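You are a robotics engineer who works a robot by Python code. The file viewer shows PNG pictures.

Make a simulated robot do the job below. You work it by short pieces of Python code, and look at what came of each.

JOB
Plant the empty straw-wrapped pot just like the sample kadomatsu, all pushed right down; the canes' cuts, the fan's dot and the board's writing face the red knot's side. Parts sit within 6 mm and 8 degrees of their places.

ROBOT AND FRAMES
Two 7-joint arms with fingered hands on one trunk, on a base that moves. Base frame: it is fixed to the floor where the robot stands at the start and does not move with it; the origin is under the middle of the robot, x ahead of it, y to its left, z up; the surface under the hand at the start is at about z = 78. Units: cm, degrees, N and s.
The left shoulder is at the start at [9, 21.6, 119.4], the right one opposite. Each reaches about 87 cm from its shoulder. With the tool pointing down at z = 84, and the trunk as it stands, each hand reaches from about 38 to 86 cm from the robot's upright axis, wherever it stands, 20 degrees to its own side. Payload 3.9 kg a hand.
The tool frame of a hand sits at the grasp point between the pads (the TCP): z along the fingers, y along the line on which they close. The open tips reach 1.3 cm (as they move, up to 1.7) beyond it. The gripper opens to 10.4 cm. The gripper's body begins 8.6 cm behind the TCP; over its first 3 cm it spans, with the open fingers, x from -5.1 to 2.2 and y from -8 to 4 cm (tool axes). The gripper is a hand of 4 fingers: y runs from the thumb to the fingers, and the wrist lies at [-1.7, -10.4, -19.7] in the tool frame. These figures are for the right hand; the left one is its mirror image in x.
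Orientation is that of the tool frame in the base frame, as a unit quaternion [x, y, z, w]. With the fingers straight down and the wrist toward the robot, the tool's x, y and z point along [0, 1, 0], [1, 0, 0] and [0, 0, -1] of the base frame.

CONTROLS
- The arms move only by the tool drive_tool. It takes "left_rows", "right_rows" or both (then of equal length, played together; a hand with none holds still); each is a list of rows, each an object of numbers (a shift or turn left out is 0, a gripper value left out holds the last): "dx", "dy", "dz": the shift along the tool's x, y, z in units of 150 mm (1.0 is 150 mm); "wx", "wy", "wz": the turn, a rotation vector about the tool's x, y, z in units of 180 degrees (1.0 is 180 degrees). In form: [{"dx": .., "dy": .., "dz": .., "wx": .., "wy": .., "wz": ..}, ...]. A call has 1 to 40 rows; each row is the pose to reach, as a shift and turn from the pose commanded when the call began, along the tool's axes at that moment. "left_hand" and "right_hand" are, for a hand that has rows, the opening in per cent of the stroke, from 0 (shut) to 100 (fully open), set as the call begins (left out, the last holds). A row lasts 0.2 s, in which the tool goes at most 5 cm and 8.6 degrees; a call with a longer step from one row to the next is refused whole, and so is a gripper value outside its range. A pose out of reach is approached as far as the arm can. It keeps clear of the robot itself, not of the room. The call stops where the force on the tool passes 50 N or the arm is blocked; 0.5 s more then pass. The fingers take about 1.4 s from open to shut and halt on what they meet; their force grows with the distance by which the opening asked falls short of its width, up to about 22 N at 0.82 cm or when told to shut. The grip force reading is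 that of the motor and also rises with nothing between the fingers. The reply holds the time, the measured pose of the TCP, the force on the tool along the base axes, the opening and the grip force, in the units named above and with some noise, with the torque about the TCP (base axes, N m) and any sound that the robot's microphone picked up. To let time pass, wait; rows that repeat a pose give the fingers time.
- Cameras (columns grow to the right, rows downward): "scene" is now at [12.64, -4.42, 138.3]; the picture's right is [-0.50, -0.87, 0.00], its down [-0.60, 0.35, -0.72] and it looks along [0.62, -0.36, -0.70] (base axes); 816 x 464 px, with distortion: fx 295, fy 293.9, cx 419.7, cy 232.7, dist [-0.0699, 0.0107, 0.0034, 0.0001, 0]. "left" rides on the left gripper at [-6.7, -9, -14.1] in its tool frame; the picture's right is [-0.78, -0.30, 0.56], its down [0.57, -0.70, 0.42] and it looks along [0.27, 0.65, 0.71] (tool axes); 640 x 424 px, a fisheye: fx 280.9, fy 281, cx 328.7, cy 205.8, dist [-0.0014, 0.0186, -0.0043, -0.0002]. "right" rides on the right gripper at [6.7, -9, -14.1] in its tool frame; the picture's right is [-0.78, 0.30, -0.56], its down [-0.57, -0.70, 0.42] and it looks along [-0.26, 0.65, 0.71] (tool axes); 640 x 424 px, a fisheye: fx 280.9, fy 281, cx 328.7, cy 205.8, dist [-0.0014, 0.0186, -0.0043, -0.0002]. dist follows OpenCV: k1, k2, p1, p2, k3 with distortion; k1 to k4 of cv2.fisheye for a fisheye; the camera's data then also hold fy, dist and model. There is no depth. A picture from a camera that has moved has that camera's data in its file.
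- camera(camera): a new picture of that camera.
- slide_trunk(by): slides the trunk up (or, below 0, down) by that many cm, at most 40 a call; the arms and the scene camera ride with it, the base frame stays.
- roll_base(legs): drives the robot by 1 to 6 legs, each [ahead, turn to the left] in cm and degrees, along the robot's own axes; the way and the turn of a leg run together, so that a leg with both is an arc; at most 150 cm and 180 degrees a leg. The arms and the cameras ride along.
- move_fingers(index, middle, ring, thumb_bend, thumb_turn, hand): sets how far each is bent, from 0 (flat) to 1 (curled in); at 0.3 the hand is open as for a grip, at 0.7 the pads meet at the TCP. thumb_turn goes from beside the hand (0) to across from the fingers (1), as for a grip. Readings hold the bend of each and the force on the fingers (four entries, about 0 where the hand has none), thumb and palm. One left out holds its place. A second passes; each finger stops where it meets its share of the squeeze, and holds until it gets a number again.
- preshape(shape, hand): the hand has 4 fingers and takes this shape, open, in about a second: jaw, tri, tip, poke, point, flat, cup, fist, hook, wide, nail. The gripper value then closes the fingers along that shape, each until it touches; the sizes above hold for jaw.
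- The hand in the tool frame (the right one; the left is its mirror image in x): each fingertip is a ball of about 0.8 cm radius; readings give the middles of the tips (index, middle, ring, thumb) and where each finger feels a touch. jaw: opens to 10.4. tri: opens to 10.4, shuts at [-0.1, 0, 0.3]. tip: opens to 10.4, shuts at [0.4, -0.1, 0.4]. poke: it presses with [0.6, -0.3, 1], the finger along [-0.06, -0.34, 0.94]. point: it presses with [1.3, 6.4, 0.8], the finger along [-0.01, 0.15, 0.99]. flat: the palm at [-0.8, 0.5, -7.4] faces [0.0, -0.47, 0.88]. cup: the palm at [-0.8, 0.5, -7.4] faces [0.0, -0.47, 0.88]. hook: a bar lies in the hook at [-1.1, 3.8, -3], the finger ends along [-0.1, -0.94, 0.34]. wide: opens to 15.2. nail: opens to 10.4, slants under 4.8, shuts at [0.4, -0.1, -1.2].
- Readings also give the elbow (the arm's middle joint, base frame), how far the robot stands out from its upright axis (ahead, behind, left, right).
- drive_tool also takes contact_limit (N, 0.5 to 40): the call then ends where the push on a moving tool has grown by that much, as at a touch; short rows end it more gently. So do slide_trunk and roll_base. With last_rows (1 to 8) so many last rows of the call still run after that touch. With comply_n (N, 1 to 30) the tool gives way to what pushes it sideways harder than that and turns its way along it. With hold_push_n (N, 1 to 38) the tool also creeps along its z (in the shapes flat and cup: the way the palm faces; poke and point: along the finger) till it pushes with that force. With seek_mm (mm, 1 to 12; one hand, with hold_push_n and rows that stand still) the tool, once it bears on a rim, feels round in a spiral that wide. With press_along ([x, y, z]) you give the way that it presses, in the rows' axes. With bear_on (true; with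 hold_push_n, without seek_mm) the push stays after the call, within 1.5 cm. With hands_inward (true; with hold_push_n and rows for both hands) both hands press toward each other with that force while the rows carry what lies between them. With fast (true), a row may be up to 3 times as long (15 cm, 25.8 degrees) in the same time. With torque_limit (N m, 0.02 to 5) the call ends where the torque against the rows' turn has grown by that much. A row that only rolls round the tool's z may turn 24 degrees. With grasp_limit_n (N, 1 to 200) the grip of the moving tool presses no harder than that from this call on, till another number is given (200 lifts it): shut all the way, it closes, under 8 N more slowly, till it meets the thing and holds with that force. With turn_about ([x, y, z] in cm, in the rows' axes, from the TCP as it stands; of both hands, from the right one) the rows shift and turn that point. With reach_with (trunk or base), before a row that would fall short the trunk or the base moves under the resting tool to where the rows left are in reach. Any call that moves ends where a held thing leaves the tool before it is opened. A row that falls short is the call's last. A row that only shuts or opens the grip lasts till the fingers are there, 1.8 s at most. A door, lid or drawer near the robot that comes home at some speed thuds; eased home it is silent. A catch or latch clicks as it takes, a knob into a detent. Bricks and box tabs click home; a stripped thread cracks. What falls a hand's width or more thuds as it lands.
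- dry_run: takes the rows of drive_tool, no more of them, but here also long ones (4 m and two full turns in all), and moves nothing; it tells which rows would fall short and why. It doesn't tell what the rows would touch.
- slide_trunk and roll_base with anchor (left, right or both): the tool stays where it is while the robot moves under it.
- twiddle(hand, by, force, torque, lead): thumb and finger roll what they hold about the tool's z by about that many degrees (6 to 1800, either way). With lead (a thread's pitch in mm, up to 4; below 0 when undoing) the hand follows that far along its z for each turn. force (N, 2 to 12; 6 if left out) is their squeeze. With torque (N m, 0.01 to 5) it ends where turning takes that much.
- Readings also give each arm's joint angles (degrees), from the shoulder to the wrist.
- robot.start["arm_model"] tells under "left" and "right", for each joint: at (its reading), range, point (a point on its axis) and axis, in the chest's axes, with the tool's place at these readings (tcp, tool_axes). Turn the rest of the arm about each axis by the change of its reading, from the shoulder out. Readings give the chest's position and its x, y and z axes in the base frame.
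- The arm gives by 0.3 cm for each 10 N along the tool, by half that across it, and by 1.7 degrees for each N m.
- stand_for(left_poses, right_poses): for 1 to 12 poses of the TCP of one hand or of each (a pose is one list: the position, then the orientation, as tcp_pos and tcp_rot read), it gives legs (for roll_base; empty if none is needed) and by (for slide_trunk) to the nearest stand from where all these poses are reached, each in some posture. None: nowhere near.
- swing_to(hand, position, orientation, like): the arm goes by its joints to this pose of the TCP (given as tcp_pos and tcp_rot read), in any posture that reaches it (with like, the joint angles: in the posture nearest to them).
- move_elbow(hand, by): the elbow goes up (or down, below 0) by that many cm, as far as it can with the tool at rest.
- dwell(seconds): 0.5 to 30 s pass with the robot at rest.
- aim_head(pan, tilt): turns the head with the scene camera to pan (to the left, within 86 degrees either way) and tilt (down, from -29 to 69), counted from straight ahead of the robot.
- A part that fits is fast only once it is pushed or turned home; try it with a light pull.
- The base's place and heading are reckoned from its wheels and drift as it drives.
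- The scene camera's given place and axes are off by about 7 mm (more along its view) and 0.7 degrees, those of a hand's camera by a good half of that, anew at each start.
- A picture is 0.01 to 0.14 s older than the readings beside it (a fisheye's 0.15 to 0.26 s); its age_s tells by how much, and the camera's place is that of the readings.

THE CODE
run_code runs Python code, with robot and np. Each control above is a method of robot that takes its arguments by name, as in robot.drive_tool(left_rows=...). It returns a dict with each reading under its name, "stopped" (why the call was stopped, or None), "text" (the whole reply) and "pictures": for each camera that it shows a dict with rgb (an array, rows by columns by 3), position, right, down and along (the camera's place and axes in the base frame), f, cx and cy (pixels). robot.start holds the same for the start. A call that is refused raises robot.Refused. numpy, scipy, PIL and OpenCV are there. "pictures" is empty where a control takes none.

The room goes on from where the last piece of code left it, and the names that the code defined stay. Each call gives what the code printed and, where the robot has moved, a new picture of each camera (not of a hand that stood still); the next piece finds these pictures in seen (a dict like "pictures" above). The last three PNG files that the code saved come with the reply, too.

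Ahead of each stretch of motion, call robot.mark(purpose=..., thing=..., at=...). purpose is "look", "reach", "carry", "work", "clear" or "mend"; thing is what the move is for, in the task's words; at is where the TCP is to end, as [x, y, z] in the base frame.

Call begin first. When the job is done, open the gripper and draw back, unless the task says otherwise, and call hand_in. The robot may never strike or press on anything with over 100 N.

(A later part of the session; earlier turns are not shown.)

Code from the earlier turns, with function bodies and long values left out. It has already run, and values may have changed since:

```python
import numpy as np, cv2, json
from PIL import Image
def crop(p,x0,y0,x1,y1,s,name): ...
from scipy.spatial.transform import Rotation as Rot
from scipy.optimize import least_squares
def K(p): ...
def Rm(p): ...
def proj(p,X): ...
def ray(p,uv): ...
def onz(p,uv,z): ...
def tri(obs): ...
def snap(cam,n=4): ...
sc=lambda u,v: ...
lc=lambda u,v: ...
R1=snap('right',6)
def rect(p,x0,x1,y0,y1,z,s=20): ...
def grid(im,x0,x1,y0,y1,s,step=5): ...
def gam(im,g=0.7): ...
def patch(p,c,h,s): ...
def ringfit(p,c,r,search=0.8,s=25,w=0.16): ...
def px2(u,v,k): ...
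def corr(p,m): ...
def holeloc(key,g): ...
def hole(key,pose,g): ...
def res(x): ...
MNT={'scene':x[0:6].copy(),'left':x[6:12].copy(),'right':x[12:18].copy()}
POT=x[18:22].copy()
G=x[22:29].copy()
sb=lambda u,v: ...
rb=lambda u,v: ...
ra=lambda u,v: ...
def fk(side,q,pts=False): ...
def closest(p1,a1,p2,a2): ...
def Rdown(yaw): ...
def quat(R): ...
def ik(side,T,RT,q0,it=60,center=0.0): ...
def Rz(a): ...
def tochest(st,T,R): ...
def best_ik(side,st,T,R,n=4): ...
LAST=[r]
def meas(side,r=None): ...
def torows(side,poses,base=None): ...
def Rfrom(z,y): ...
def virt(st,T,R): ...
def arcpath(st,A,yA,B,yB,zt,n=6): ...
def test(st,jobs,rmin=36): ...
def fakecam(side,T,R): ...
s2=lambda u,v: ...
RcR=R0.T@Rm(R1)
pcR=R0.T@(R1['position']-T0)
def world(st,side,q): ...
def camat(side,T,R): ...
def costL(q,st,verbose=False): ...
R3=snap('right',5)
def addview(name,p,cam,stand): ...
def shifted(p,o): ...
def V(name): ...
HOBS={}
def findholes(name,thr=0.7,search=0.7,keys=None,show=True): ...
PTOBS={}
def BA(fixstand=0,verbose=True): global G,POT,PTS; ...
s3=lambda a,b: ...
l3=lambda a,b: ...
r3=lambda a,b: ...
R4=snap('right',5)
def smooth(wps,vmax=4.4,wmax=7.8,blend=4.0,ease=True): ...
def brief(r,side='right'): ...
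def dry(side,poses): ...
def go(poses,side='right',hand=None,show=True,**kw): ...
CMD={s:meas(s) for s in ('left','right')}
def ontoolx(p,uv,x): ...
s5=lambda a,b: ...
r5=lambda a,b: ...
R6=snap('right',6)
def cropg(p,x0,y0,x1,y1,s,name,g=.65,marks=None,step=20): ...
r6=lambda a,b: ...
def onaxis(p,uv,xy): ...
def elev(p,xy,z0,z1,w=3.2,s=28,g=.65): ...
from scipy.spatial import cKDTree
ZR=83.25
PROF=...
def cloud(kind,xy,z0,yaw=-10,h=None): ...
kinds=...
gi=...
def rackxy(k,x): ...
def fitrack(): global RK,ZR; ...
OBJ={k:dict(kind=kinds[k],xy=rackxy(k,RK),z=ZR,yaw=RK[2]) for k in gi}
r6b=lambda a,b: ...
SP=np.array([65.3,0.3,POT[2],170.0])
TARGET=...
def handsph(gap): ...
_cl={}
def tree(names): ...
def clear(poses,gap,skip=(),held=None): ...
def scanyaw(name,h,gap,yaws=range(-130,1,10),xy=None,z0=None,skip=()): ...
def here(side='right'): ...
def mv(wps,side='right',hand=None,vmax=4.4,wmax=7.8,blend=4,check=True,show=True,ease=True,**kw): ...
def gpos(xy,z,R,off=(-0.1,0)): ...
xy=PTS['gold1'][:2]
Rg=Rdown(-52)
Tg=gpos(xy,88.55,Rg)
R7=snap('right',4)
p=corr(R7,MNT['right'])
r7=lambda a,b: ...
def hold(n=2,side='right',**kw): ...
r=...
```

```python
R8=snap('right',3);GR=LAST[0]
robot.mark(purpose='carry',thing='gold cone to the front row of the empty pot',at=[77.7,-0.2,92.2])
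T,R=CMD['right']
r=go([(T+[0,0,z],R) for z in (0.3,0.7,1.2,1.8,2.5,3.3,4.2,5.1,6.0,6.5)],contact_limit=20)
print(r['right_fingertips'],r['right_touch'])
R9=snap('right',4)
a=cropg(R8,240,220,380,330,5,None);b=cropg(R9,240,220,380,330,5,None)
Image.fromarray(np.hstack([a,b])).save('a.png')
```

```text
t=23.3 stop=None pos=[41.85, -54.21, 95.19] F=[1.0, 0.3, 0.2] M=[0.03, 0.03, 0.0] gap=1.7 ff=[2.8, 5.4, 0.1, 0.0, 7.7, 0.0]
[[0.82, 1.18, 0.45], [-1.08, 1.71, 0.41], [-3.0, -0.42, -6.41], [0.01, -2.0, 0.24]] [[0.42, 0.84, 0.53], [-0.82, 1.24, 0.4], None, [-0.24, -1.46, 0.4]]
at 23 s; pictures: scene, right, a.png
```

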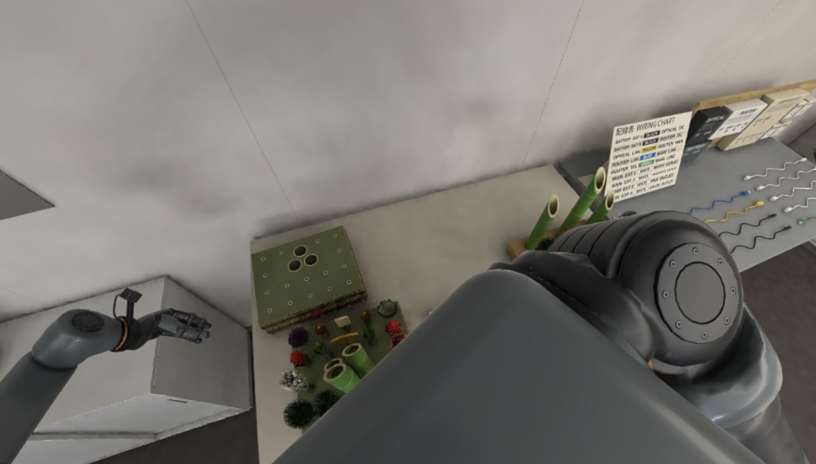

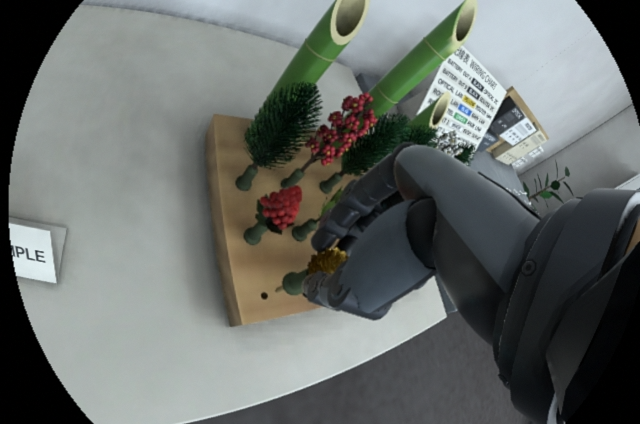

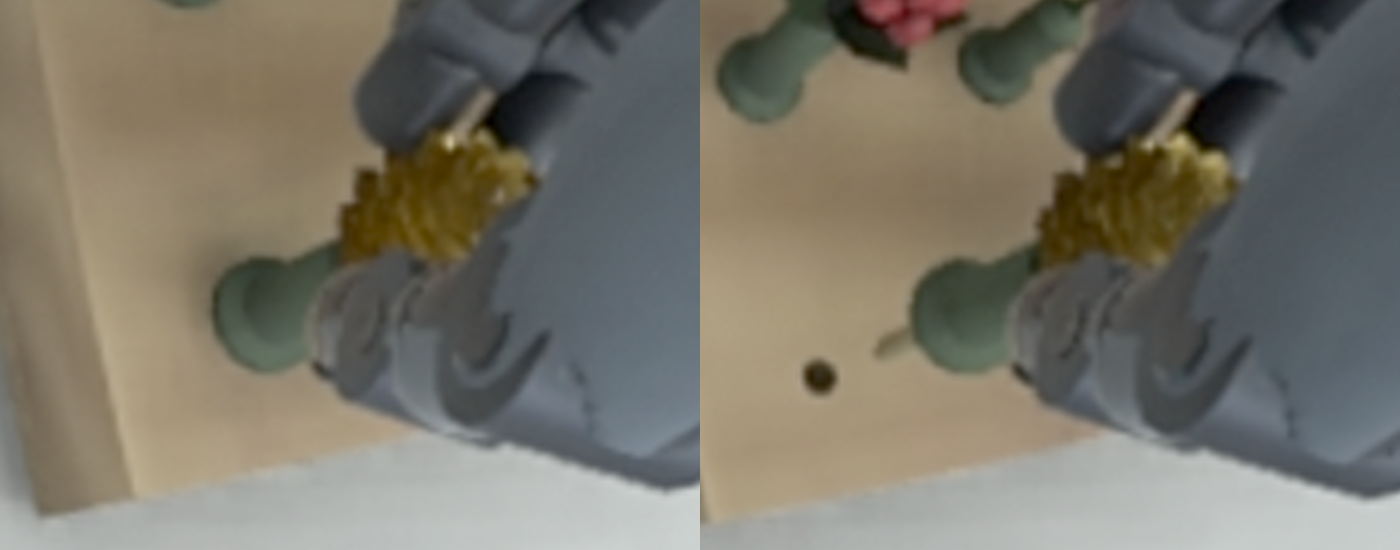

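```python
addview('R8',R8,'right',1);addview('R9',R9,'right',1)
r9=lambda a,b:np.array([240+(a-700)/5,220+b/5]);r8=lambda a,b:np.array([240+a/5,220+b/5])
def toolcam(p=None):
    c=camat('right',np.zeros(3),np.eye(3));return corr(c,MNT['right'])
# exact camera mount in the tool frame from recent views
Tq,Rq=meas('right');print(Rq.T@(R9['position']-Tq),pcR,np.degrees(Rot.from_matrix((Rq.T@Rm(R9))@RcR.T).as_rotvec()))
print('hole',onz(V('R9'),[r9(819.5,377)],ZR),'collar',onz(V('R8'),[r8(270,314)],ZR+.15))
tc=toolcam()
ax=onz(tc,[r9(968,316)],5.2)[0];print('collar in tool',ax,'peg tip',onaxis(tc,r9(876,354),ax))
Hk=hole((0,-1),POT,G);Rp=Rdown(10)
Tp=np.r_[Hk[:2],Hk[2]+5.33+3.0+1.3]-Rp@np.array([ax[0],ax[1],0])
wps=[([47,-50,101],Rdown(-42)),([66,-36,104],Rdown(-15)),(Tp+[0,-4,5],Rp),(Tp,Rp)]
ps=smooth([CMD['right']]+[(np.array(a,float),b) for a,b in wps])
held=np.array([[-.4,0,z,rr] for z,rr in [(0,1.3),(2,.7),(3.5,.7),(5,.9),(6.5,.3),(8,.3)]])
print(len(ps),dry('right',ps),clear(ps,1.7,skip=('gold1',),held=held),Tp)
```

```text
[  6.91  -8.98 -13.96] [  6.6   -9.02 -13.98] [ 0.08 -0.18 -0.01]
hole [[ 41.52 -54.12  83.25]] collar [[ 41.33 -54.1   83.4 ]]
collar in tool [-0.49 -0.4   5.2 ] peg tip (8.94, -0.05, 26.5)
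19 every row is in reach (2.94, 'berry1', 1, [-0.4, 0.0, 8.0]) [78.01  0.38 96.43]
at 23 s; pictures: scene
```

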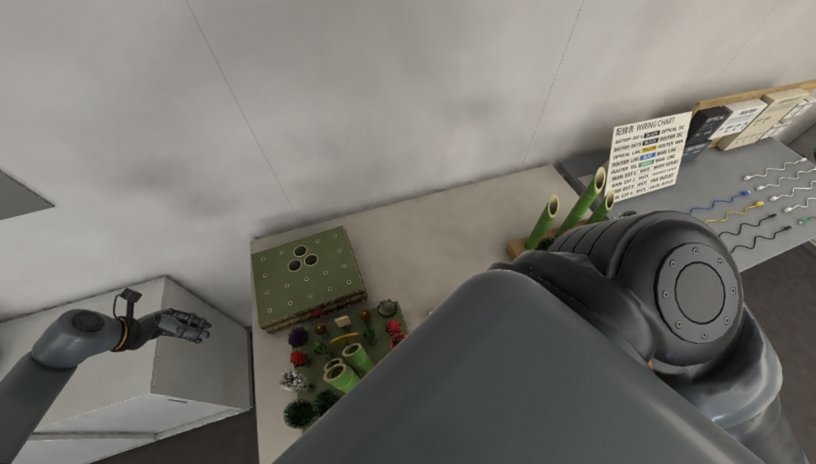

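```python
for i in range(3):
    q=robot.camera(camera='right');print(q['pictures']['right']['position'],q['pictures']['right']['along'],q['text'][:100])
print(LAST[0]['pictures'].keys(),[ (k,v['position']) for k,v in LAST[0]['pictures'].items()])
pcN=np.array([6.7,-9,-14.1])
def camtcp(p):
    R=Rm(p)@RcR.T;return p['position']-R@pcN,R
for n,p,T in [('R1',R1,[41.41,-44.34,106.94]),('R3',R3,[41.43,-44.26,132.79]),('R4',R4,[75.88,-34.61,132.81]),('R6',R6,[43.27,-54.24,101.03]),('R7',R7,[41.25,-54.29,91.71]),('R8',R8,[41.72,-54.28,88.58]),('R9',R9,[41.85,-54.21,95.19])]:
    t,R=camtcp(p);print(n,t,t-T)
print(CMD['right'][0],LAST[0]['chest position'],LAST[0]['chest axes'])
```

```text
[ 41.7  -42.86 109.14] [ 0.19 -0.67 -0.71] taken
[ 41.7  -42.86 109.14] [ 0.19 -0.67 -0.71] taken
[ 41.7  -42.86 109.14] [ 0.19 -0.67 -0.71] taken
dict_keys([]) []
R1 [ 41.39 -44.44 106.82] [-0.02 -0.1  -0.12]
R3 [ 41.42 -44.46 132.91] [-0.01 -0.2   0.12]
R4 [ 75.9  -34.8  132.66] [ 0.02 -0.19 -0.15]
R6 [ 43.18 -54.2  100.95] [-0.09  0.04 -0.08]
R7 [ 41.54 -54.33  91.62] [ 0.29 -0.04 -0.09]
R8 [ 41.86 -54.08  88.52] [ 0.14  0.2  -0.06]
R9 [ 41.99 -54.11  95.06] [ 0.14  0.1  -0.13]
[ 41.5  -54.22  95.05] [25.31, -0.83, 143.28] [[0.9744, 0.225, -0.0001], [-0.225, 0.9744, -0.0001], [0.0001, 0.0002, 1.0]]
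at 23 s; pictures: none, as the robot has not moved
```

```python
Tp=np.r_[Hk[:2],Hk[2]+8.94+1.0]-Rp@np.array([ax[0],ax[1],0])
CMD['right']=((camtcp(R9)[0]+meas('right')[0])/2,CMD['right'][1])
wps=[([47,-50,102],Rdown(-42)),([66,-36,105],Rdown(-15)),(Tp+[0,-3,5],Rp),(Tp,Rp)]
ps=smooth([CMD['right']]+[(np.array(a,float),b) for a,b in wps],vmax=4)
r=go(ps);print(Tp,r['right_fingertips'],r['right_elbow'],r['right_joint angles'])
Ra=snap('right',5);La=snap('left',5)
addview('Ra',Ra,'right',1);addview('La',La,'left',1);findholes('Ra');findholes('La');print(camtcp(Ra)[0])
def around(p,X,h,s,marks=None,g=.65):
    u=proj(p,X)[0];x0,y0=int(u[0])-h,int(u[1])-h
    return cropg(p,x0,y0,x0+2*h,y0+2*h,s,None,g,marks),(x0,y0)
a,oa=around(V('Ra'),Hk+[0,0,1],35,9);b,ob=around(V('La'),Hk+[0,0,3],35,9);print(oa,ob)
Image.fromarray(np.hstack([a,b])).save('a.png')
cropg(La,420,70,640,300,4,'b.png');
```

```text
t=28.1 stop=None pos=[77.45, 0.58, 96.8] F=[0.3, 0.3, 0.0] M=[0.01, -0.02, -0.02] gap=1.7 ff=[3.2, 6.1, 0.0, 0.0, 7.7, 0.0]
[78.01  0.38 96.74] [[0.82, 1.18, 0.45], [-1.13, 1.6, 0.37], [-3.0, -0.42, -6.41], [0.01, -2.0, 0.24]] [40.49, -24.38, 114.16] [-0.1, 11.8, -34.7, 100.6, -15.0, -65.2, 43.3]
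Ra 14 offset [-0.01 -0.07] sd [0.02 0.03] q 0.81
La 18 offset [ 0.03 -0.1 ] sd [0.01 0.02] q 0.82
[77.68  0.43 96.74]
(242, 255) (522, 191)
at 28 s; pictures: scene, right, a.png, b.png
```

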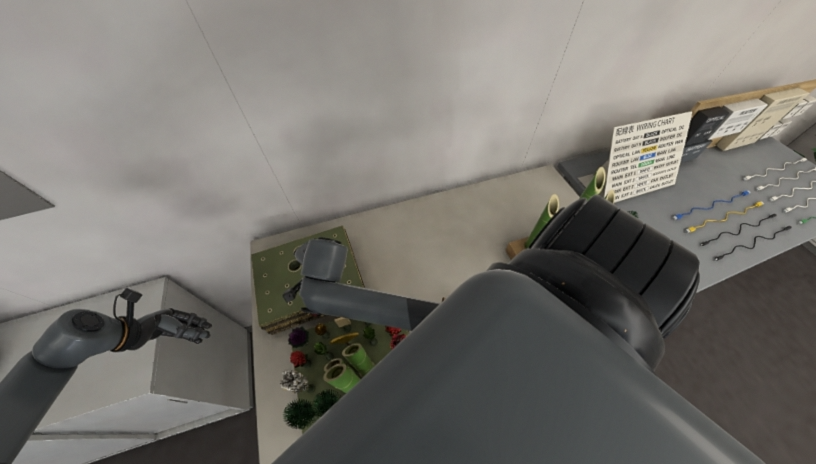

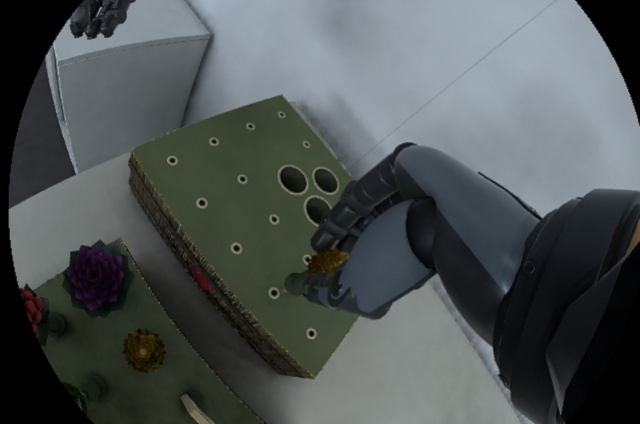

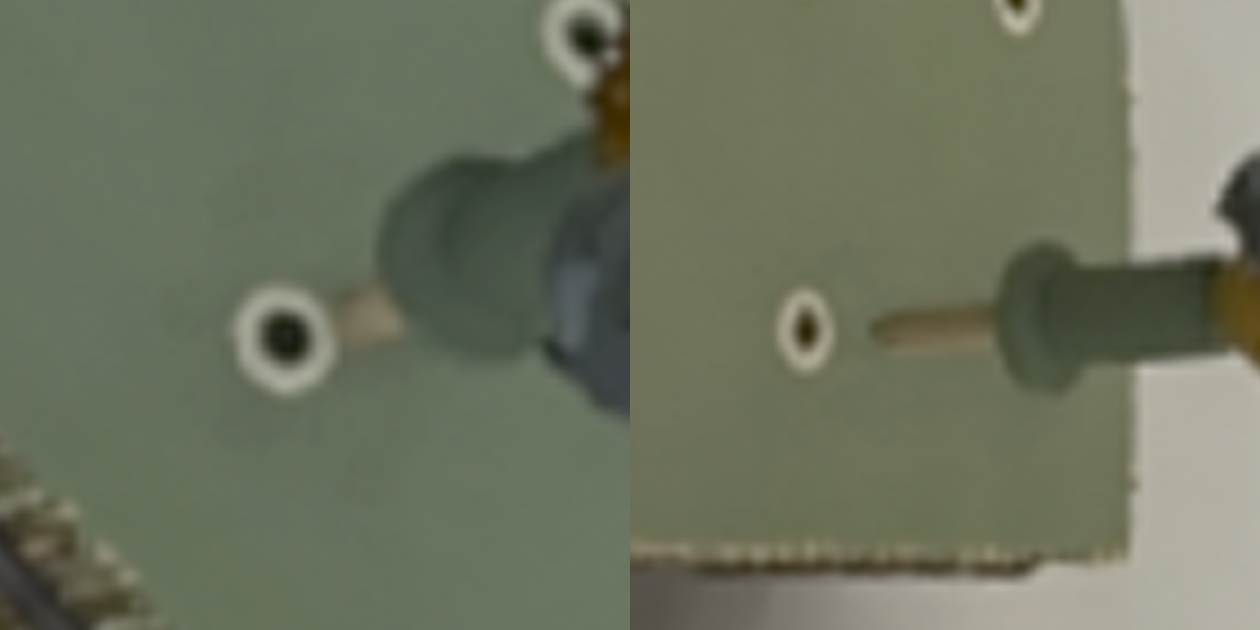

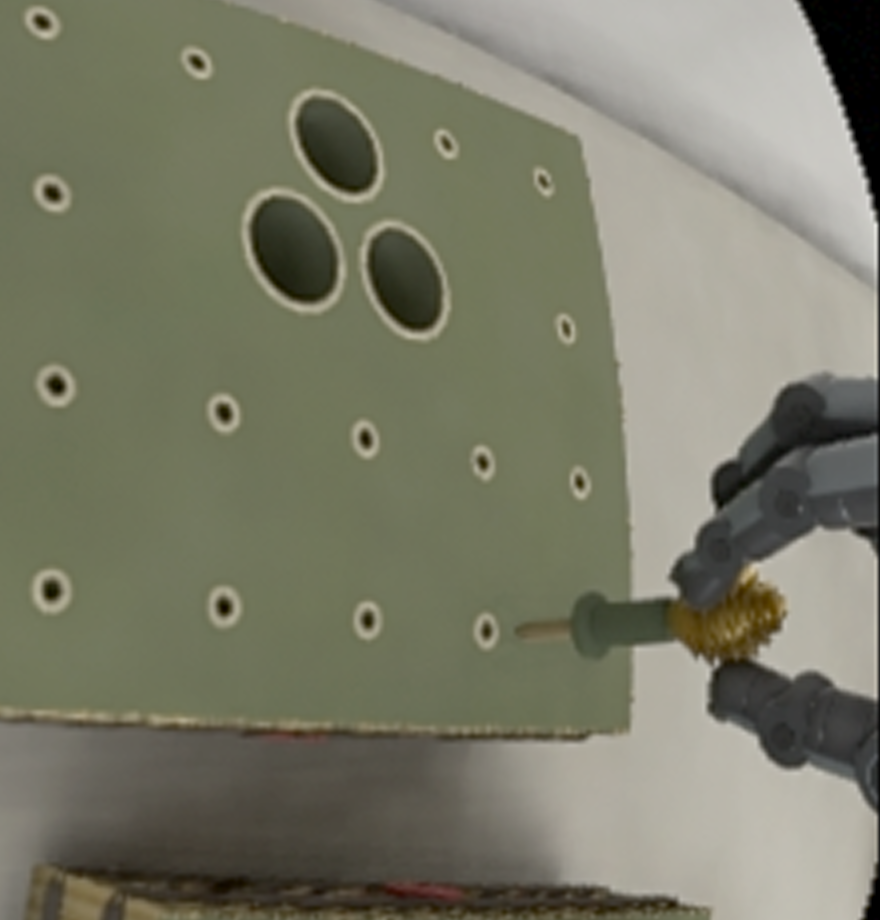

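```python
def reg(name,key=None):
    """the view's camera, shifted so that the pot's holes fall where they are seen"""
    p=V(name);o=HOBS[name];ks=list(o);X=np.array([hole(k,POT,G) for k in ks]);uv=np.array([o[k] for k in ks])
    w=np.ones(len(ks))
    if key is not None: w=1/(1+(np.linalg.norm(X-hole(key,POT,G),axis=1)/8)**2)
    def f(m): return np.r_[((proj(corr(p,m),X)-uv)*w[:,None]).ravel()/0.15,m/np.array([.15,.15,.15,.15,.15,.15])]
    return corr(p,least_squares(f,np.zeros(6),loss='soft_l1').x)
pa,pb=reg('Ra',(0,-1)),reg('La',(0,-1))
A=lambda u,v:np.array(oa)+np.array([u,v])/9;B=lambda u,v:np.array(ob)+np.array([u-630,v])/9
print('hole',tri([(pa,A(285,339)),(pb,B(805,330))]),Hk)
tip,e=tri([(pa,A(331,324)),(pb,B(872,333))]);print('tip',tip-Hk,e)
col,e=tri([(pa,A(478,258)),(pb,B(1044,318))]);print('collar',col-Hk,e)
Tm,Rm_=meas('right');tips=np.array(LAST[0]['right_fingertips'])
print('head',tri([(pa,[327,261]),(pb,[420+730/4,70+614/4])])[0]-Hk)
print('idx tip',proj(pb,Tm+tips@Rm_.T),proj(pb,camtcp(Ra)[0]+tips@Rm_.T),[420+690/4,70+582/4],[420+732/4,70+685/4])
def ontool(p,uv,x,T,R):
    o=R.T@(p['position']-T);d=R.T@ray(p,uv)[0];return o+d*(x-o[0])/d[0]
for n,(u,v),xx in [('idx dip',(715,543),1.5),('idx pip',(787,496),1.8),('mid dip',(733,480),-.6),('mid pip',(800,410),-.4),('th ip',(785,735),.8)]:
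    print(n,ontool(pb,[420+u/4,70+v/4],xx,camtcp(Ra)[0],Rm_))
```

```text
hole (array([77.7 , -0.18, 86.78]), [0.0, 0.0]) [77.7  -0.17 86.8 ]
tip [-0.12  0.    1.35] [0.0, 0.0]
collar [-0.11  0.02  4.64] [0.01, 0.01]
head [-0.11  0.6  10.08]
idx tip [[592.65 216.08]
 [600.73 207.43]
 [664.1  215.54]
 [602.43 243.73]] [[592.72 213.73]
 [600.72 205.2 ]
 [663.82 213.  ]
 [602.57 241.31]] [592.5, 215.5] [603.0, 241.25]
idx dip [ 1.5   2.01 -0.94]
idx pip [ 1.8   2.86 -3.49]
mid dip [-0.6   3.18 -0.69]
mid pip [-0.4   4.5  -3.33]
th ip [ 0.8  -3.08 -1.81]
at 28 s; pictures: none, as the robot has not moved
```

```python
robot.mark(purpose='work',thing='push the gold cone down into its hole',at=[77.7,0.5,92.2])
T,R=CMD['right'];T=T+[0.12,0,0]
r=go([(T-[0,0,z],R) for z in (0.3,0.7,1.1,1.5,1.9,2.3,2.7,3.1,3.5,3.9,4.2,4.5,4.7,4.9)],contact_limit=5)
print(r['text'][:200]);print(r['right_fingertips'],r['right_touch'])
def views(key,h=35,s=9,dz=3,name='a.png',n=3):
    global Ra,La,oa,ob,SC
    Ra=snap('right',n);La=snap('left',n);addview('Ra',Ra,'right',1);addview('La',La,'left',1);findholes('Ra',show=False);findholes('La',show=False)
    X=hole(key,POT,G);a,oa=around(V('Ra'),X+[0,0,1],h,s);b,ob=around(V('La'),X+[0,0,dz],h,s);SC=(h,s)
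    Image.fromarray(np.hstack([a,b])).save(name)
views((0,-1))
```

```text
t=31.6 stop=stopped in row 14 (right hand): the force on the tool changed by as much as was asked; the commanded pose now lies on the row's line, as far along as the tool got pos=[77.74, 0.4, 92.27] F=[-1.8, -0.3, 2.2] M=[-0.03, 0.06, 0.0] gap=1.66 ff=[4.0, 7.9, 0.0, 0.0, 10.9, 0.0]
time: 31.6
left_tcp_pos: [77.27, 28.8, 96.44]
left_tcp_rot: [0.505, 0.776, -0.377, 0.001]
left_wrist_force: [-0.2, -0.4, -1.2]
left_wrist_torque: [0.0, 0.07, 0.0]
left_finger_gap: 1.57
left_finger_for
[[0.76, 1.15, 0.38], [-1.13, 1.6, 0.37], [-3.0, -0.42, -6.41], [0.0, -1.88, 0.29]] [[0.47, 0.72, 0.42], [-0.94, 1.14, 0.36], None, [-0.32, -1.32, 0.45]]
at 32 s; pictures: scene, right, a.png
```

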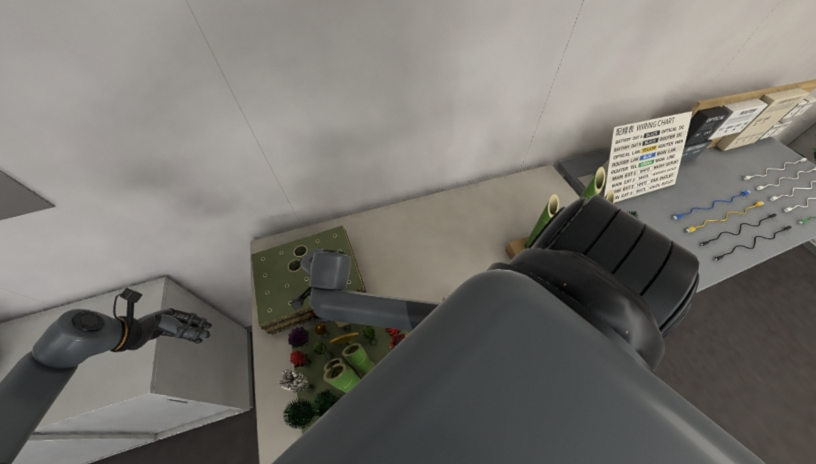

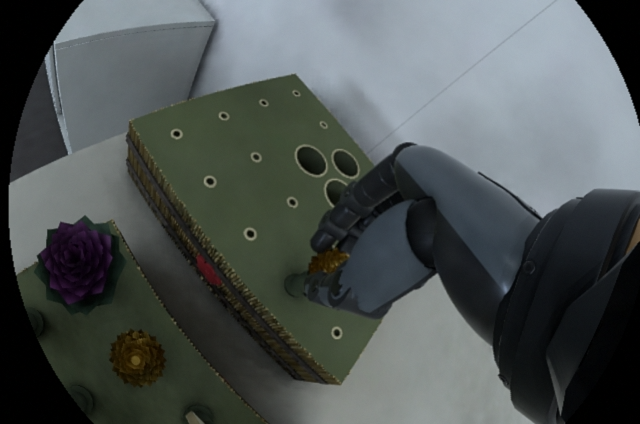

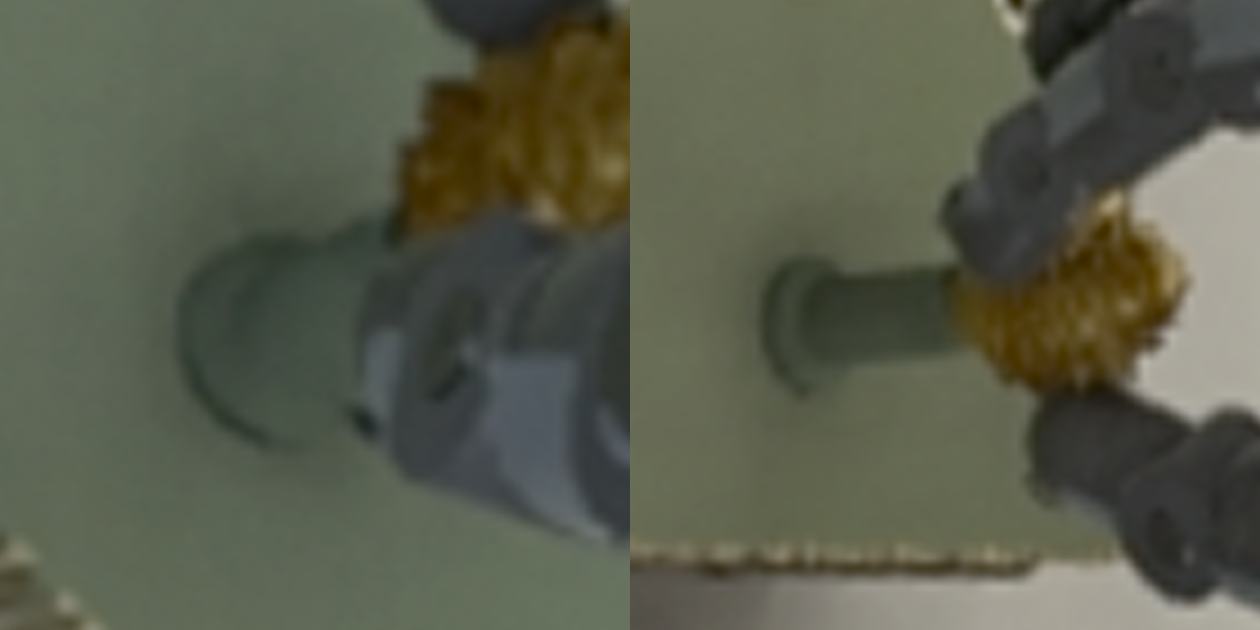

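```python
print(camtcp(Ra)[0])
r=hold(4,hold_push_n=8);print(brief(r),r.get('right_mean force'),[l for l in r['text'].split('\n') if 'ound' in l or 'click' in l]);print(r['right_touch'])
views((0,-1),name='a.png');print(camtcp(Ra)[0])
CMD['right']=meas('right');T,R=CMD['right']
r=go([(T+[0,0,z],R) for z in (0.1,0.2,0.3,0.4,0.4,0.4)],contact_limit=3+abs(r['right_wrist_force'][2]));print(r.get('right_mean force'),r['right_touch'])
views((0,-1),name='b.png');print(camtcp(Ra)[0])
```

```text
[77.96  0.43 92.16]
t=32.5 stop=None pos=[77.88, 0.54, 92.22] F=[-1.6, -1.5, 6.8] M=[-0.04, 0.07, -0.04] gap=1.73 ff=[4.1, 8.5, 0.1, 0.0, 12.9, 0.0] [-1.76, -0.64, 5.92] []
[[0.37, 0.75, 0.46], [-0.91, 1.17, 0.33], None, [-0.31, -1.43, 0.32]]
[77.87  0.46 92.09]
t=34.2 stop=None pos=[77.63, 0.51, 92.19] F=[0.5, -1.1, 1.4] M=[-0.02, 0.04, -0.02] gap=1.71 ff=[3.1, 6.2, 0.0, 0.1, 7.4, 0.1]
[-0.05, -0.01, 1.13] [[0.5, 0.65, 0.49], [-0.89, 1.16, 0.44], None, [-0.37, -1.51, 0.38]]
[77.88  0.42 92.16]
at 34 s; pictures: scene, a.png, b.png
```

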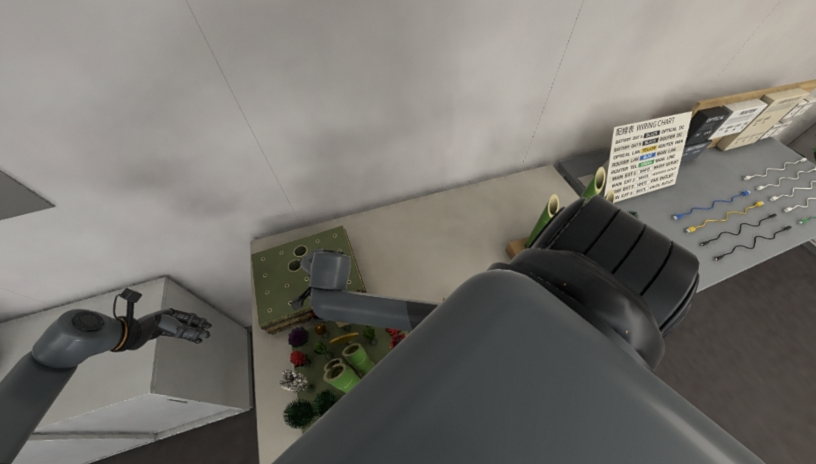

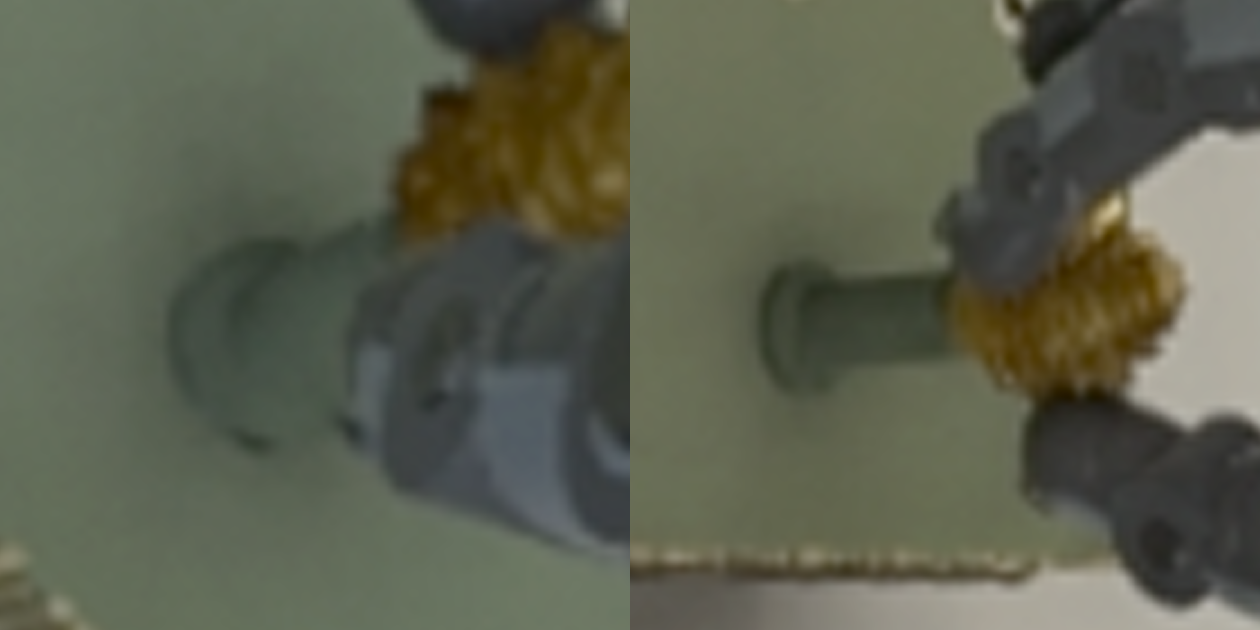

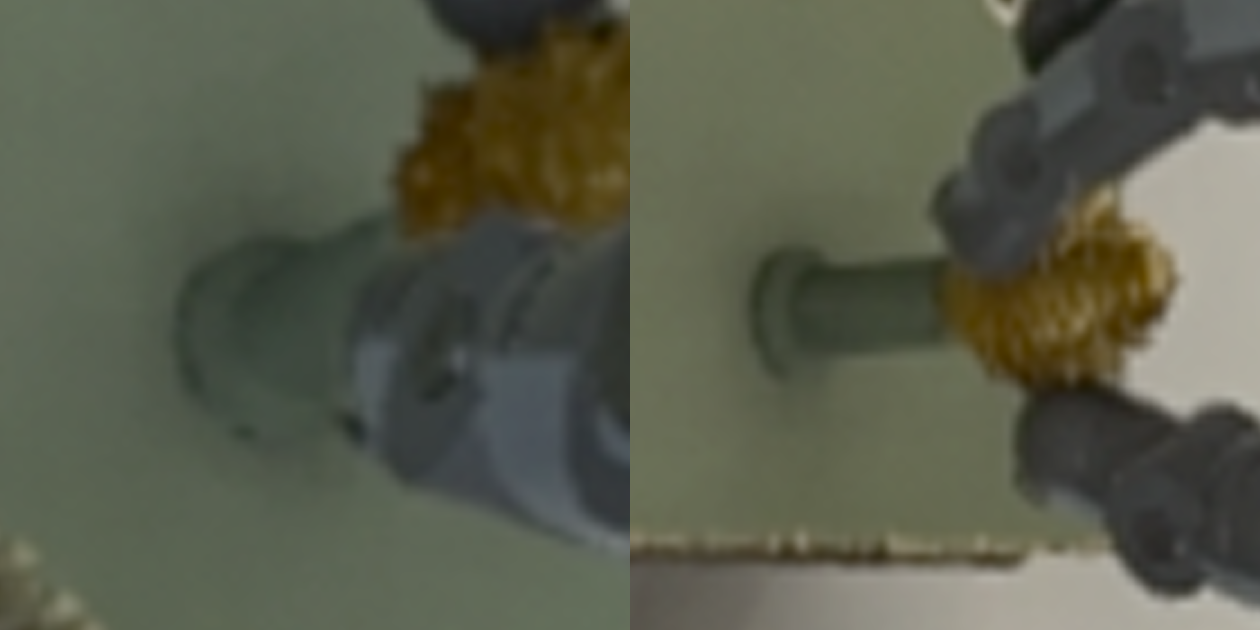

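```python
T,R=CMD['right']
r=go([(T+[0,0,z],R) for z in (0.1,0.2,0.3,0.3,0.3,0.3)],contact_limit=4);print(r.get('right_mean force'),r['right_touch'])
views((0,-1),name='b.png');print(camtcp(Ra)[0],oa,ob)
```

```text
t=35.5 stop=None pos=[77.7, 0.34, 92.57] F=[-0.7, 0.4, -0.5] M=[0.0, 0.02, 0.02] gap=1.73 ff=[3.0, 6.0, 0.1, 0.1, 7.3, 0.1]
[-0.1, -0.19, -0.28] [[0.42, 0.66, 0.42], [-0.91, 1.17, 0.4], None, [-0.34, -1.46, 0.36]]
[77.73  0.4  92.48] (263, 245) (523, 192)
at 36 s; pictures: scene, right, b.png
```

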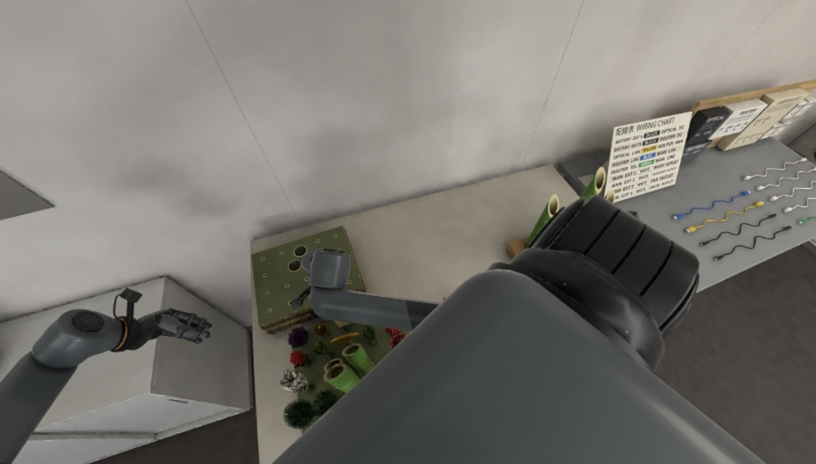

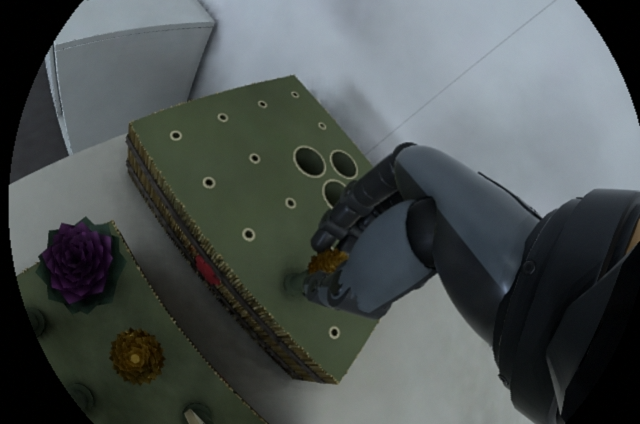

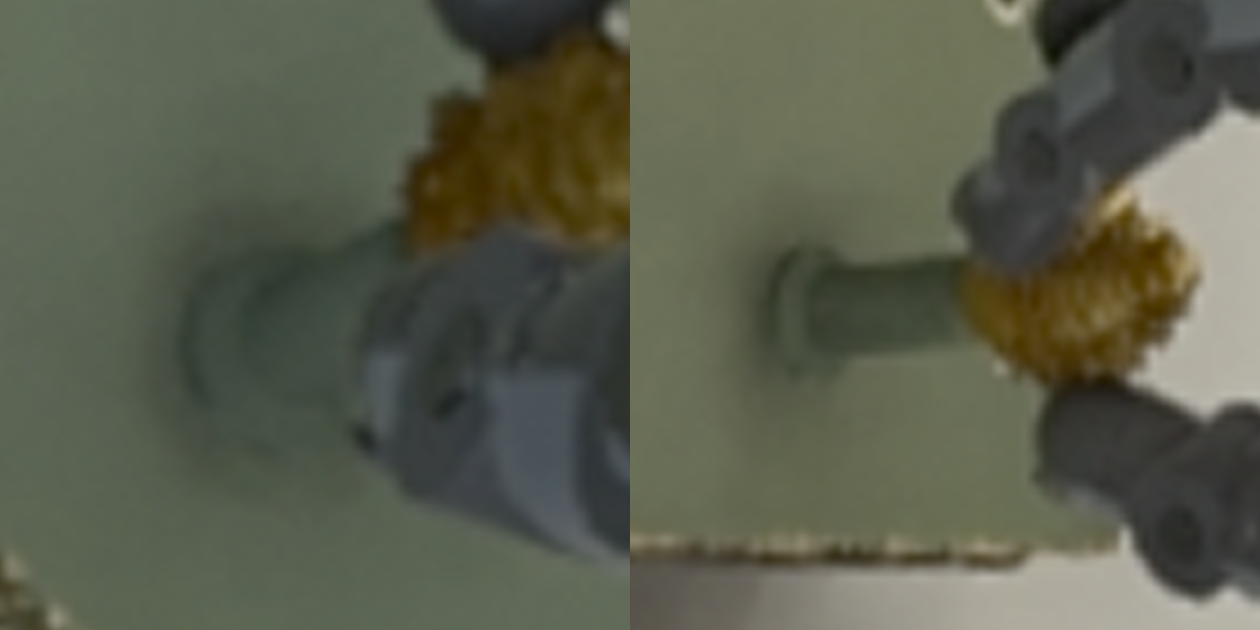

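```python
T,R=CMD['right']
r=go([(T-[0,0,z],R) for z in (0.2,0.4,0.6,0.8,1.0)],contact_limit=5)
robot.mark(purpose='clear',thing='planted gold cone',at=[77.7,0.4,99])
r=hold(2,right_hand=32);print(brief(r))
OBJ['gold1'].update(xy=hole((0,-1),POT,G)[:2],z=POT[2])
def stand():
    r=LAST[0];c=r['chest position'];a=r['chest axes'];return (c[0],c[1],np.degrees(np.arctan2(a[0][1],a[0][0])),c[2]-117.28)
def armtrack(poses,q=None,side='right'):
    st=stand();q=np.array(LAST[0][side+'_joint angles'] if q is None else q,float);out=[]
    for T,R in poses:
        t,r_=tochest(st,T,R);q,e,mg=ik(side,t,r_,q);out.append((q.copy(),e,mg))
    return out
def armsph(q,side='right'):
    st=stand();t,r_,P,A=fk(side,q,True);Rb=Rz(st[2]);o=np.array([st[0],st[1],117.28+st[3]]);P=P@Rb.T+o;A=A@Rb.T
    w5=closest(P[4],A[4],P[5],A[5])[0];S=[]
    for a,b,ra_,rb_ in ((P[1],P[3],7,6),(P[3],w5,5.8,4.5),(w5,P[5],4.8,4.8)):
        for u in np.linspace(0,1,12): S.append(np.r_[a*(1-u)+b*u,ra_*(1-u)+rb_*u])
    return np.array(S),P[3],w5
def armclear(poses,q=None,skip=()):
    t,I=tree([n for n in OBJ if n not in skip]);best=(99,);tr=armtrack(poses,q)
    for i,(q,e,mg) in enumerate(tr):
        S,el,w5=armsph(q);d,j=t.query(S[:,:3]);d=d-S[:,3];k=d.argmin()
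        if d[k]<best[0]: best=(round(float(d[k]),1),I[j[k]],i,S[k,:3].round().tolist())
    return best,'elbow',el.round(),'q',q.round(),'minmargin',round(min(t[2] for t in tr))
print(armsph(r['right_joint angles'])[1:],r['right_elbow'],r['right_joint angles'])
for key,h,yaw in [((0,-1),5.3,10),((0,1),5.3,10),((0,1),5.3,-15),((0,2),4.5,20),((0,2),4.5,-10),((0,0),8,-9),((1,2),7,10),((3,2),13,30)]:
    X=hole(key,POT,G)+[0,0,h];ps=smooth([meas('right'),(X,Rdown(yaw))],vmax=2);print(key,yaw,armclear(ps,skip=('gold1',)))
scanyaw('gold2',5.3,3.2,yaws=range(-150,1,10))
```

```text
t=36.9 stop=stopped in row 4 (right hand): the force on the tool changed by as much as was asked; the commanded pose now lies on the row's line, as far along as the tool got pos=[77.8, 0.37, 92.13] F=[-0.3, 0.4, 1.7] M=[0.03, 0.02, -0.01] gap=1.65 ff=[3.3, 7.8, 0.1, 0.0, 9.7, 0.0]
t=38.5 stop=None pos=[77.83, 0.56, 92.23] F=[-0.3, -0.3, -0.1] M=[0.02, 0.02, -0.02] gap=3.42 ff=[0.1, 0.0, 0.1, 0.1, 0.0, 0.1]
(array([ 40.98, -24.81, 114.7 ]), array([ 63.34,   0.45, 109.  ])) [41.04, -24.96, 114.66] [0.8, 12.8, -36.5, 92.3, -16.1, -58.0, 48.0]
(0, -1) 10 ((1.7, 'scL', 0, [59.0, -4.0, 110.0]), 'elbow', array([ 41., -25., 115.]), 'q', array([  0.,  13., -36.,  93., -15., -58.,  48.]), 'minmargin', 36)
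(0, 1) 10 ((-0.8, 'scL', 6, [56.0, -3.0, 112.0]), 'elbow', array([ 45., -17., 116.]), 'q', array([ 13.,   1., -40.,  75., -21., -59.,  55.]), 'minmargin', 24)
(0, 1) -15 ((-2.3, 'scL', 6, [54.0, -1.0, 113.0]), 'elbow', array([ 45., -12., 116.]), 'q', array([ 15.,  -8., -36.,  65., -34., -70.,  79.]), 'minmargin', 15)
(0, 2) 20 ((-0.3, 'scL', 6, [56.0, -3.0, 112.0]), 'elbow', array([ 48., -14., 117.]), 'q', array([ 21.,  -2., -43.,  64., -15., -53.,  50.]), 'minmargin', 21)
(0, 2) -10 ((-2.0, 'scL', 6, [54.0, -2.0, 112.0]), 'elbow', array([ 48.,  -9., 119.]), 'q', array([ 25., -13., -38.,  50., -32., -65.,  81.]), 'minmargin', 10)
(0, 0) -9 ((-0.9, 'scL', 4, [54.0, -3.0, 113.0]), 'elbow', array([ 42., -18., 115.]), 'q', array([  6.,  -0., -36.,  84., -30., -71.,  66.]), 'minmargin', 23)
(1, 2) 10 ((1.4, 'scL', 2, [57.0, -6.0, 111.0]), 'elbow', array([ 51., -12., 119.]), 'q', array([ 30.,  -5., -38.,  55., -16., -56.,  57.]), 'minmargin', 18)
(3, 2) 30 ((1.9, 'scL', 0, [58.0, -6.0, 111.0]), 'elbow', array([ 60., -11., 127.]), 'q', array([ 52.,   2., -35.,  38.,  21., -44.,  21.]), 'minmargin', 25)
-150 (1.62, 'purple', 0, [0.0, -2.4, 0.2])
-140 (1.24, 'purple', 0, [0.0, -2.4, 0.2])
-130 (0.94, 'purple', 0, [0.0, -2.4, 0.2])
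-120 (0.68, 'purple', 0, [0.0, -2.4, 0.2])
-110 (0.54, 'purple', 0, [0.0, -2.4, 0.2])
-100 (0.47, 'silver', 0, [-1.1, 4.4, -2.1])
-90 (0.21, 'silver', 0, [-1.1, 4.4, -2.1])
-80 (0.3, 'silver', 0, [-1.1, 4.1, -1.7])
-70 (0.62, 'silver', 0, [-1.1, 3.8, -1.4])
-60 (1.12, 'silver', 0, [-1.1, 3.5, -1.0])
-50 (1.12, 'silver', 0, [-3.3, 2.9, -3.3])
-40 (1.14, 'board', 0, [1.1, 4.1, -3.1])
-30 (1.05, 'board', 0, [1.1, 4.1, -3.1])
-20 (0.37, 'board', 0, [-1.1, 5.2, -3.1])
-10 (0.1, 'board', 0, [-1.1, 5.2, -3.1])
0 (0.02, 'board', 0, [-1.1, 5.2, -3.1])
at 39 s; pictures: scene, right
```

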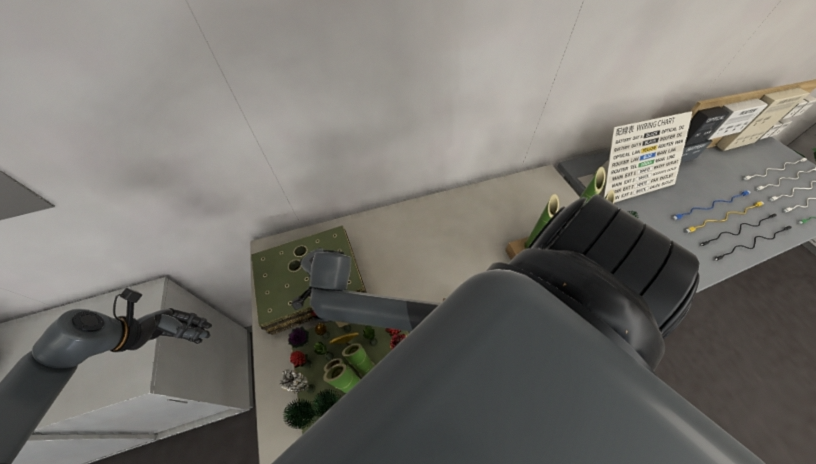

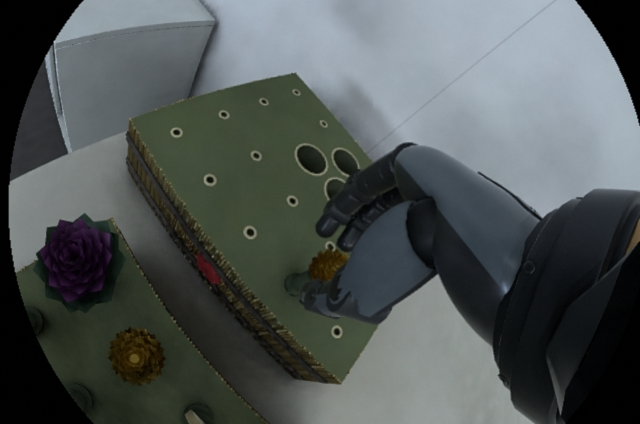

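```python
q0=[-58.6,3.0,22.2,104.3,4.4,-25.0,42.1]
w=[([41.8,-54.2,88.6],Rdown(-52)),([41.8,-54.2,95.1],Rdown(-52)),([47,-50,102],Rdown(-42)),([66,-36,105],Rdown(-15)),(Tp+[0,-3,5],Rp),(Tp,Rp)]
tr=armtrack(smooth(w,vmax=1),q0);print('my tracking',tr[-1][0],'real',[-0.1,11.8,-34.7,100.6,-15.0,-65.2,43.3])
def swivel(q,T,R,dz,side='right'):
    st=stand();t,r_=tochest(st,T,R);q=np.array(q,float);z0=fk(side,q,True)[2][3][2]
    for i in range(400):
        tt,rr,P,A=fk(side,q,True)
        if abs(P[3][2]-z0)>=abs(dz): break
        J=np.r_[np.cross(A,tt-P).T,A.T*20];n=np.linalg.svd(J)[2][-1]
        if i==0:
            if n[1]*dz<0: n=-n
        elif n@npv<0: n=-n
        npv=n;q,e,mg=ik(side,t,r_,q+n*1.0)
    return q
T,R=meas('right');qn=LAST[0]['right_joint angles']
for dz in (4,8,12,16):
    q=swivel(qn,T,R,dz);print(dz,q.round(),armsph(q)[1:])
    for key,h,yaw in [((0,1),5.3,10),((0,2),4.5,20),((0,0),8,-9)]:
        X=hole(key,POT,G)+[0,0,h];print('   ',key,yaw,armclear(smooth([(T,R),(X,Rdown(yaw))],vmax=2),q,skip=('gold1',))[0])
    X=np.r_[OBJ['gold2']['xy'],88.5]
    print('   rack',armclear(smooth([(T,R),(T+[0,0,8],R),([66,-36,105],Rdown(-15)),(X+[0,0,15],Rdown(-45)),(X,Rdown(-50))],vmax=2),q))
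```

```text
my tracking [ -2.35   4.23 -28.95  99.03 -17.96 -63.85  35.63] real [-0.1, 11.8, -34.7, 100.6, -15.0, -65.2, 43.3]
4 [ 14.  32. -56.  95.  -6. -60.  71.] (array([ 49.03, -31.28, 118.72]), array([ 62.87,  -1.76, 108.35]))
    (0, 1) 10 (2.5, 'scL', 6, [60.0, -3.0, 112.0])
    (0, 2) 20 (2.9, 'scL', 5, [61.0, -2.0, 111.0])
    (0, 0) -9 (2.5, 'scL', 4, [58.0, -4.0, 113.0])
   rack ((3.4, 'scL', 0, [63.0, -2.0, 109.0]), 'elbow', array([ 17., -31., 124.]), 'q', array([-49.,  12.,  41.,  88.,  44., -29.,   2.]), 'minmargin', 1)
8 [ 26.  41. -71.  97.  -1. -59.  85.] (array([ 54.28, -33.  , 122.76]), array([ 62.89,  -3.29, 108.16]))
    (0, 1) 10 (3.3, 'scL', 1, [63.0, -1.0, 108.0])
    (0, 2) 20 (3.4, 'scL', 0, [63.0, -3.0, 108.0])
    (0, 0) -9 (3.2, 'scL', 1, [63.0, -0.0, 109.0])
   rack ((3.7, 'scL', 0, [63.0, -3.0, 109.0]), 'elbow', array([ 28., -46., 150.]), 'q', array([  87.,  146., -146.,   94.,  -74.,  -28.,  171.]), 'minmargin', 1)
12 [ 38.  45. -86.  98.   3. -58.  98.] (array([ 58.44, -32.93, 126.72]), array([ 63.15,  -4.56, 108.18]))
    (0, 1) 10 (3.8, 'scL', 2, [64.0, -1.0, 108.0])
    (0, 2) 20 (3.9, 'scL', 1, [64.0, -3.0, 108.0])
    (0, 0) -9 (3.5, 'scL', 1, [63.0, -1.0, 109.0])
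   rack ((4.3, 'scL', 0, [63.0, -5.0, 109.0]), 'elbow', array([ 28., -46., 150.]), 'q', array([  87.,  146., -146.,   94.,  -74.,  -28.,  171.]), 'minmargin', 1)
16 [  50.   46. -100.   98.    6.  -56.  109.] (array([ 61.99, -31.56, 130.76]), array([ 63.6 ,  -5.74, 108.37]))
    (0, 1) 10 (4.4, 'scL', 2, [64.0, -2.0, 108.0])
    (0, 2) 20 (4.6, 'scL', 2, [64.0, -2.0, 108.0])
    (0, 0) -9 (4.1, 'scL', 2, [63.0, 0.0, 110.0])
   rack ((5.3, 'scL', 0, [64.0, -6.0, 109.0]), 'elbow', array([ 28., -46., 150.]), 'q', array([  87.,  146., -146.,   94.,  -74.,  -28.,  171.]), 'minmargin', 1)
at 39 s; pictures: none, as the robot has not moved
```

```python
S7=snap('scene',4);addview('S7',S7,'scene',1);p=V('S7')
Sp,el,w5=armsph(LAST[0]['right_joint angles'])
x0,y0,sc_=270,220,5
im=cropg(S7,x0,y0,x0+200,y0+180,sc_,None)
for c in Sp[[14,17,20,23,35]]:
    d=c[:3]-p['position'];d/=np.linalg.norm(d);e1=np.cross(d,[0,0,1]);e1/=np.linalg.norm(e1);e2=np.cross(d,e1);a=np.linspace(0,2*np.pi,40)
    for rad,col in ((3,(255,255,0)),(4,(255,0,0))):
        uv=proj(p,c[:3]+rad*(np.outer(np.cos(a),e1)+np.outer(np.sin(a),e2)));cv2.polylines(im,[((uv-[x0,y0])*sc_).astype(np.int32)],True,col,1)
Image.fromarray(im).save('a.png')
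```

```text
at 39 s; pictures: a.png
```

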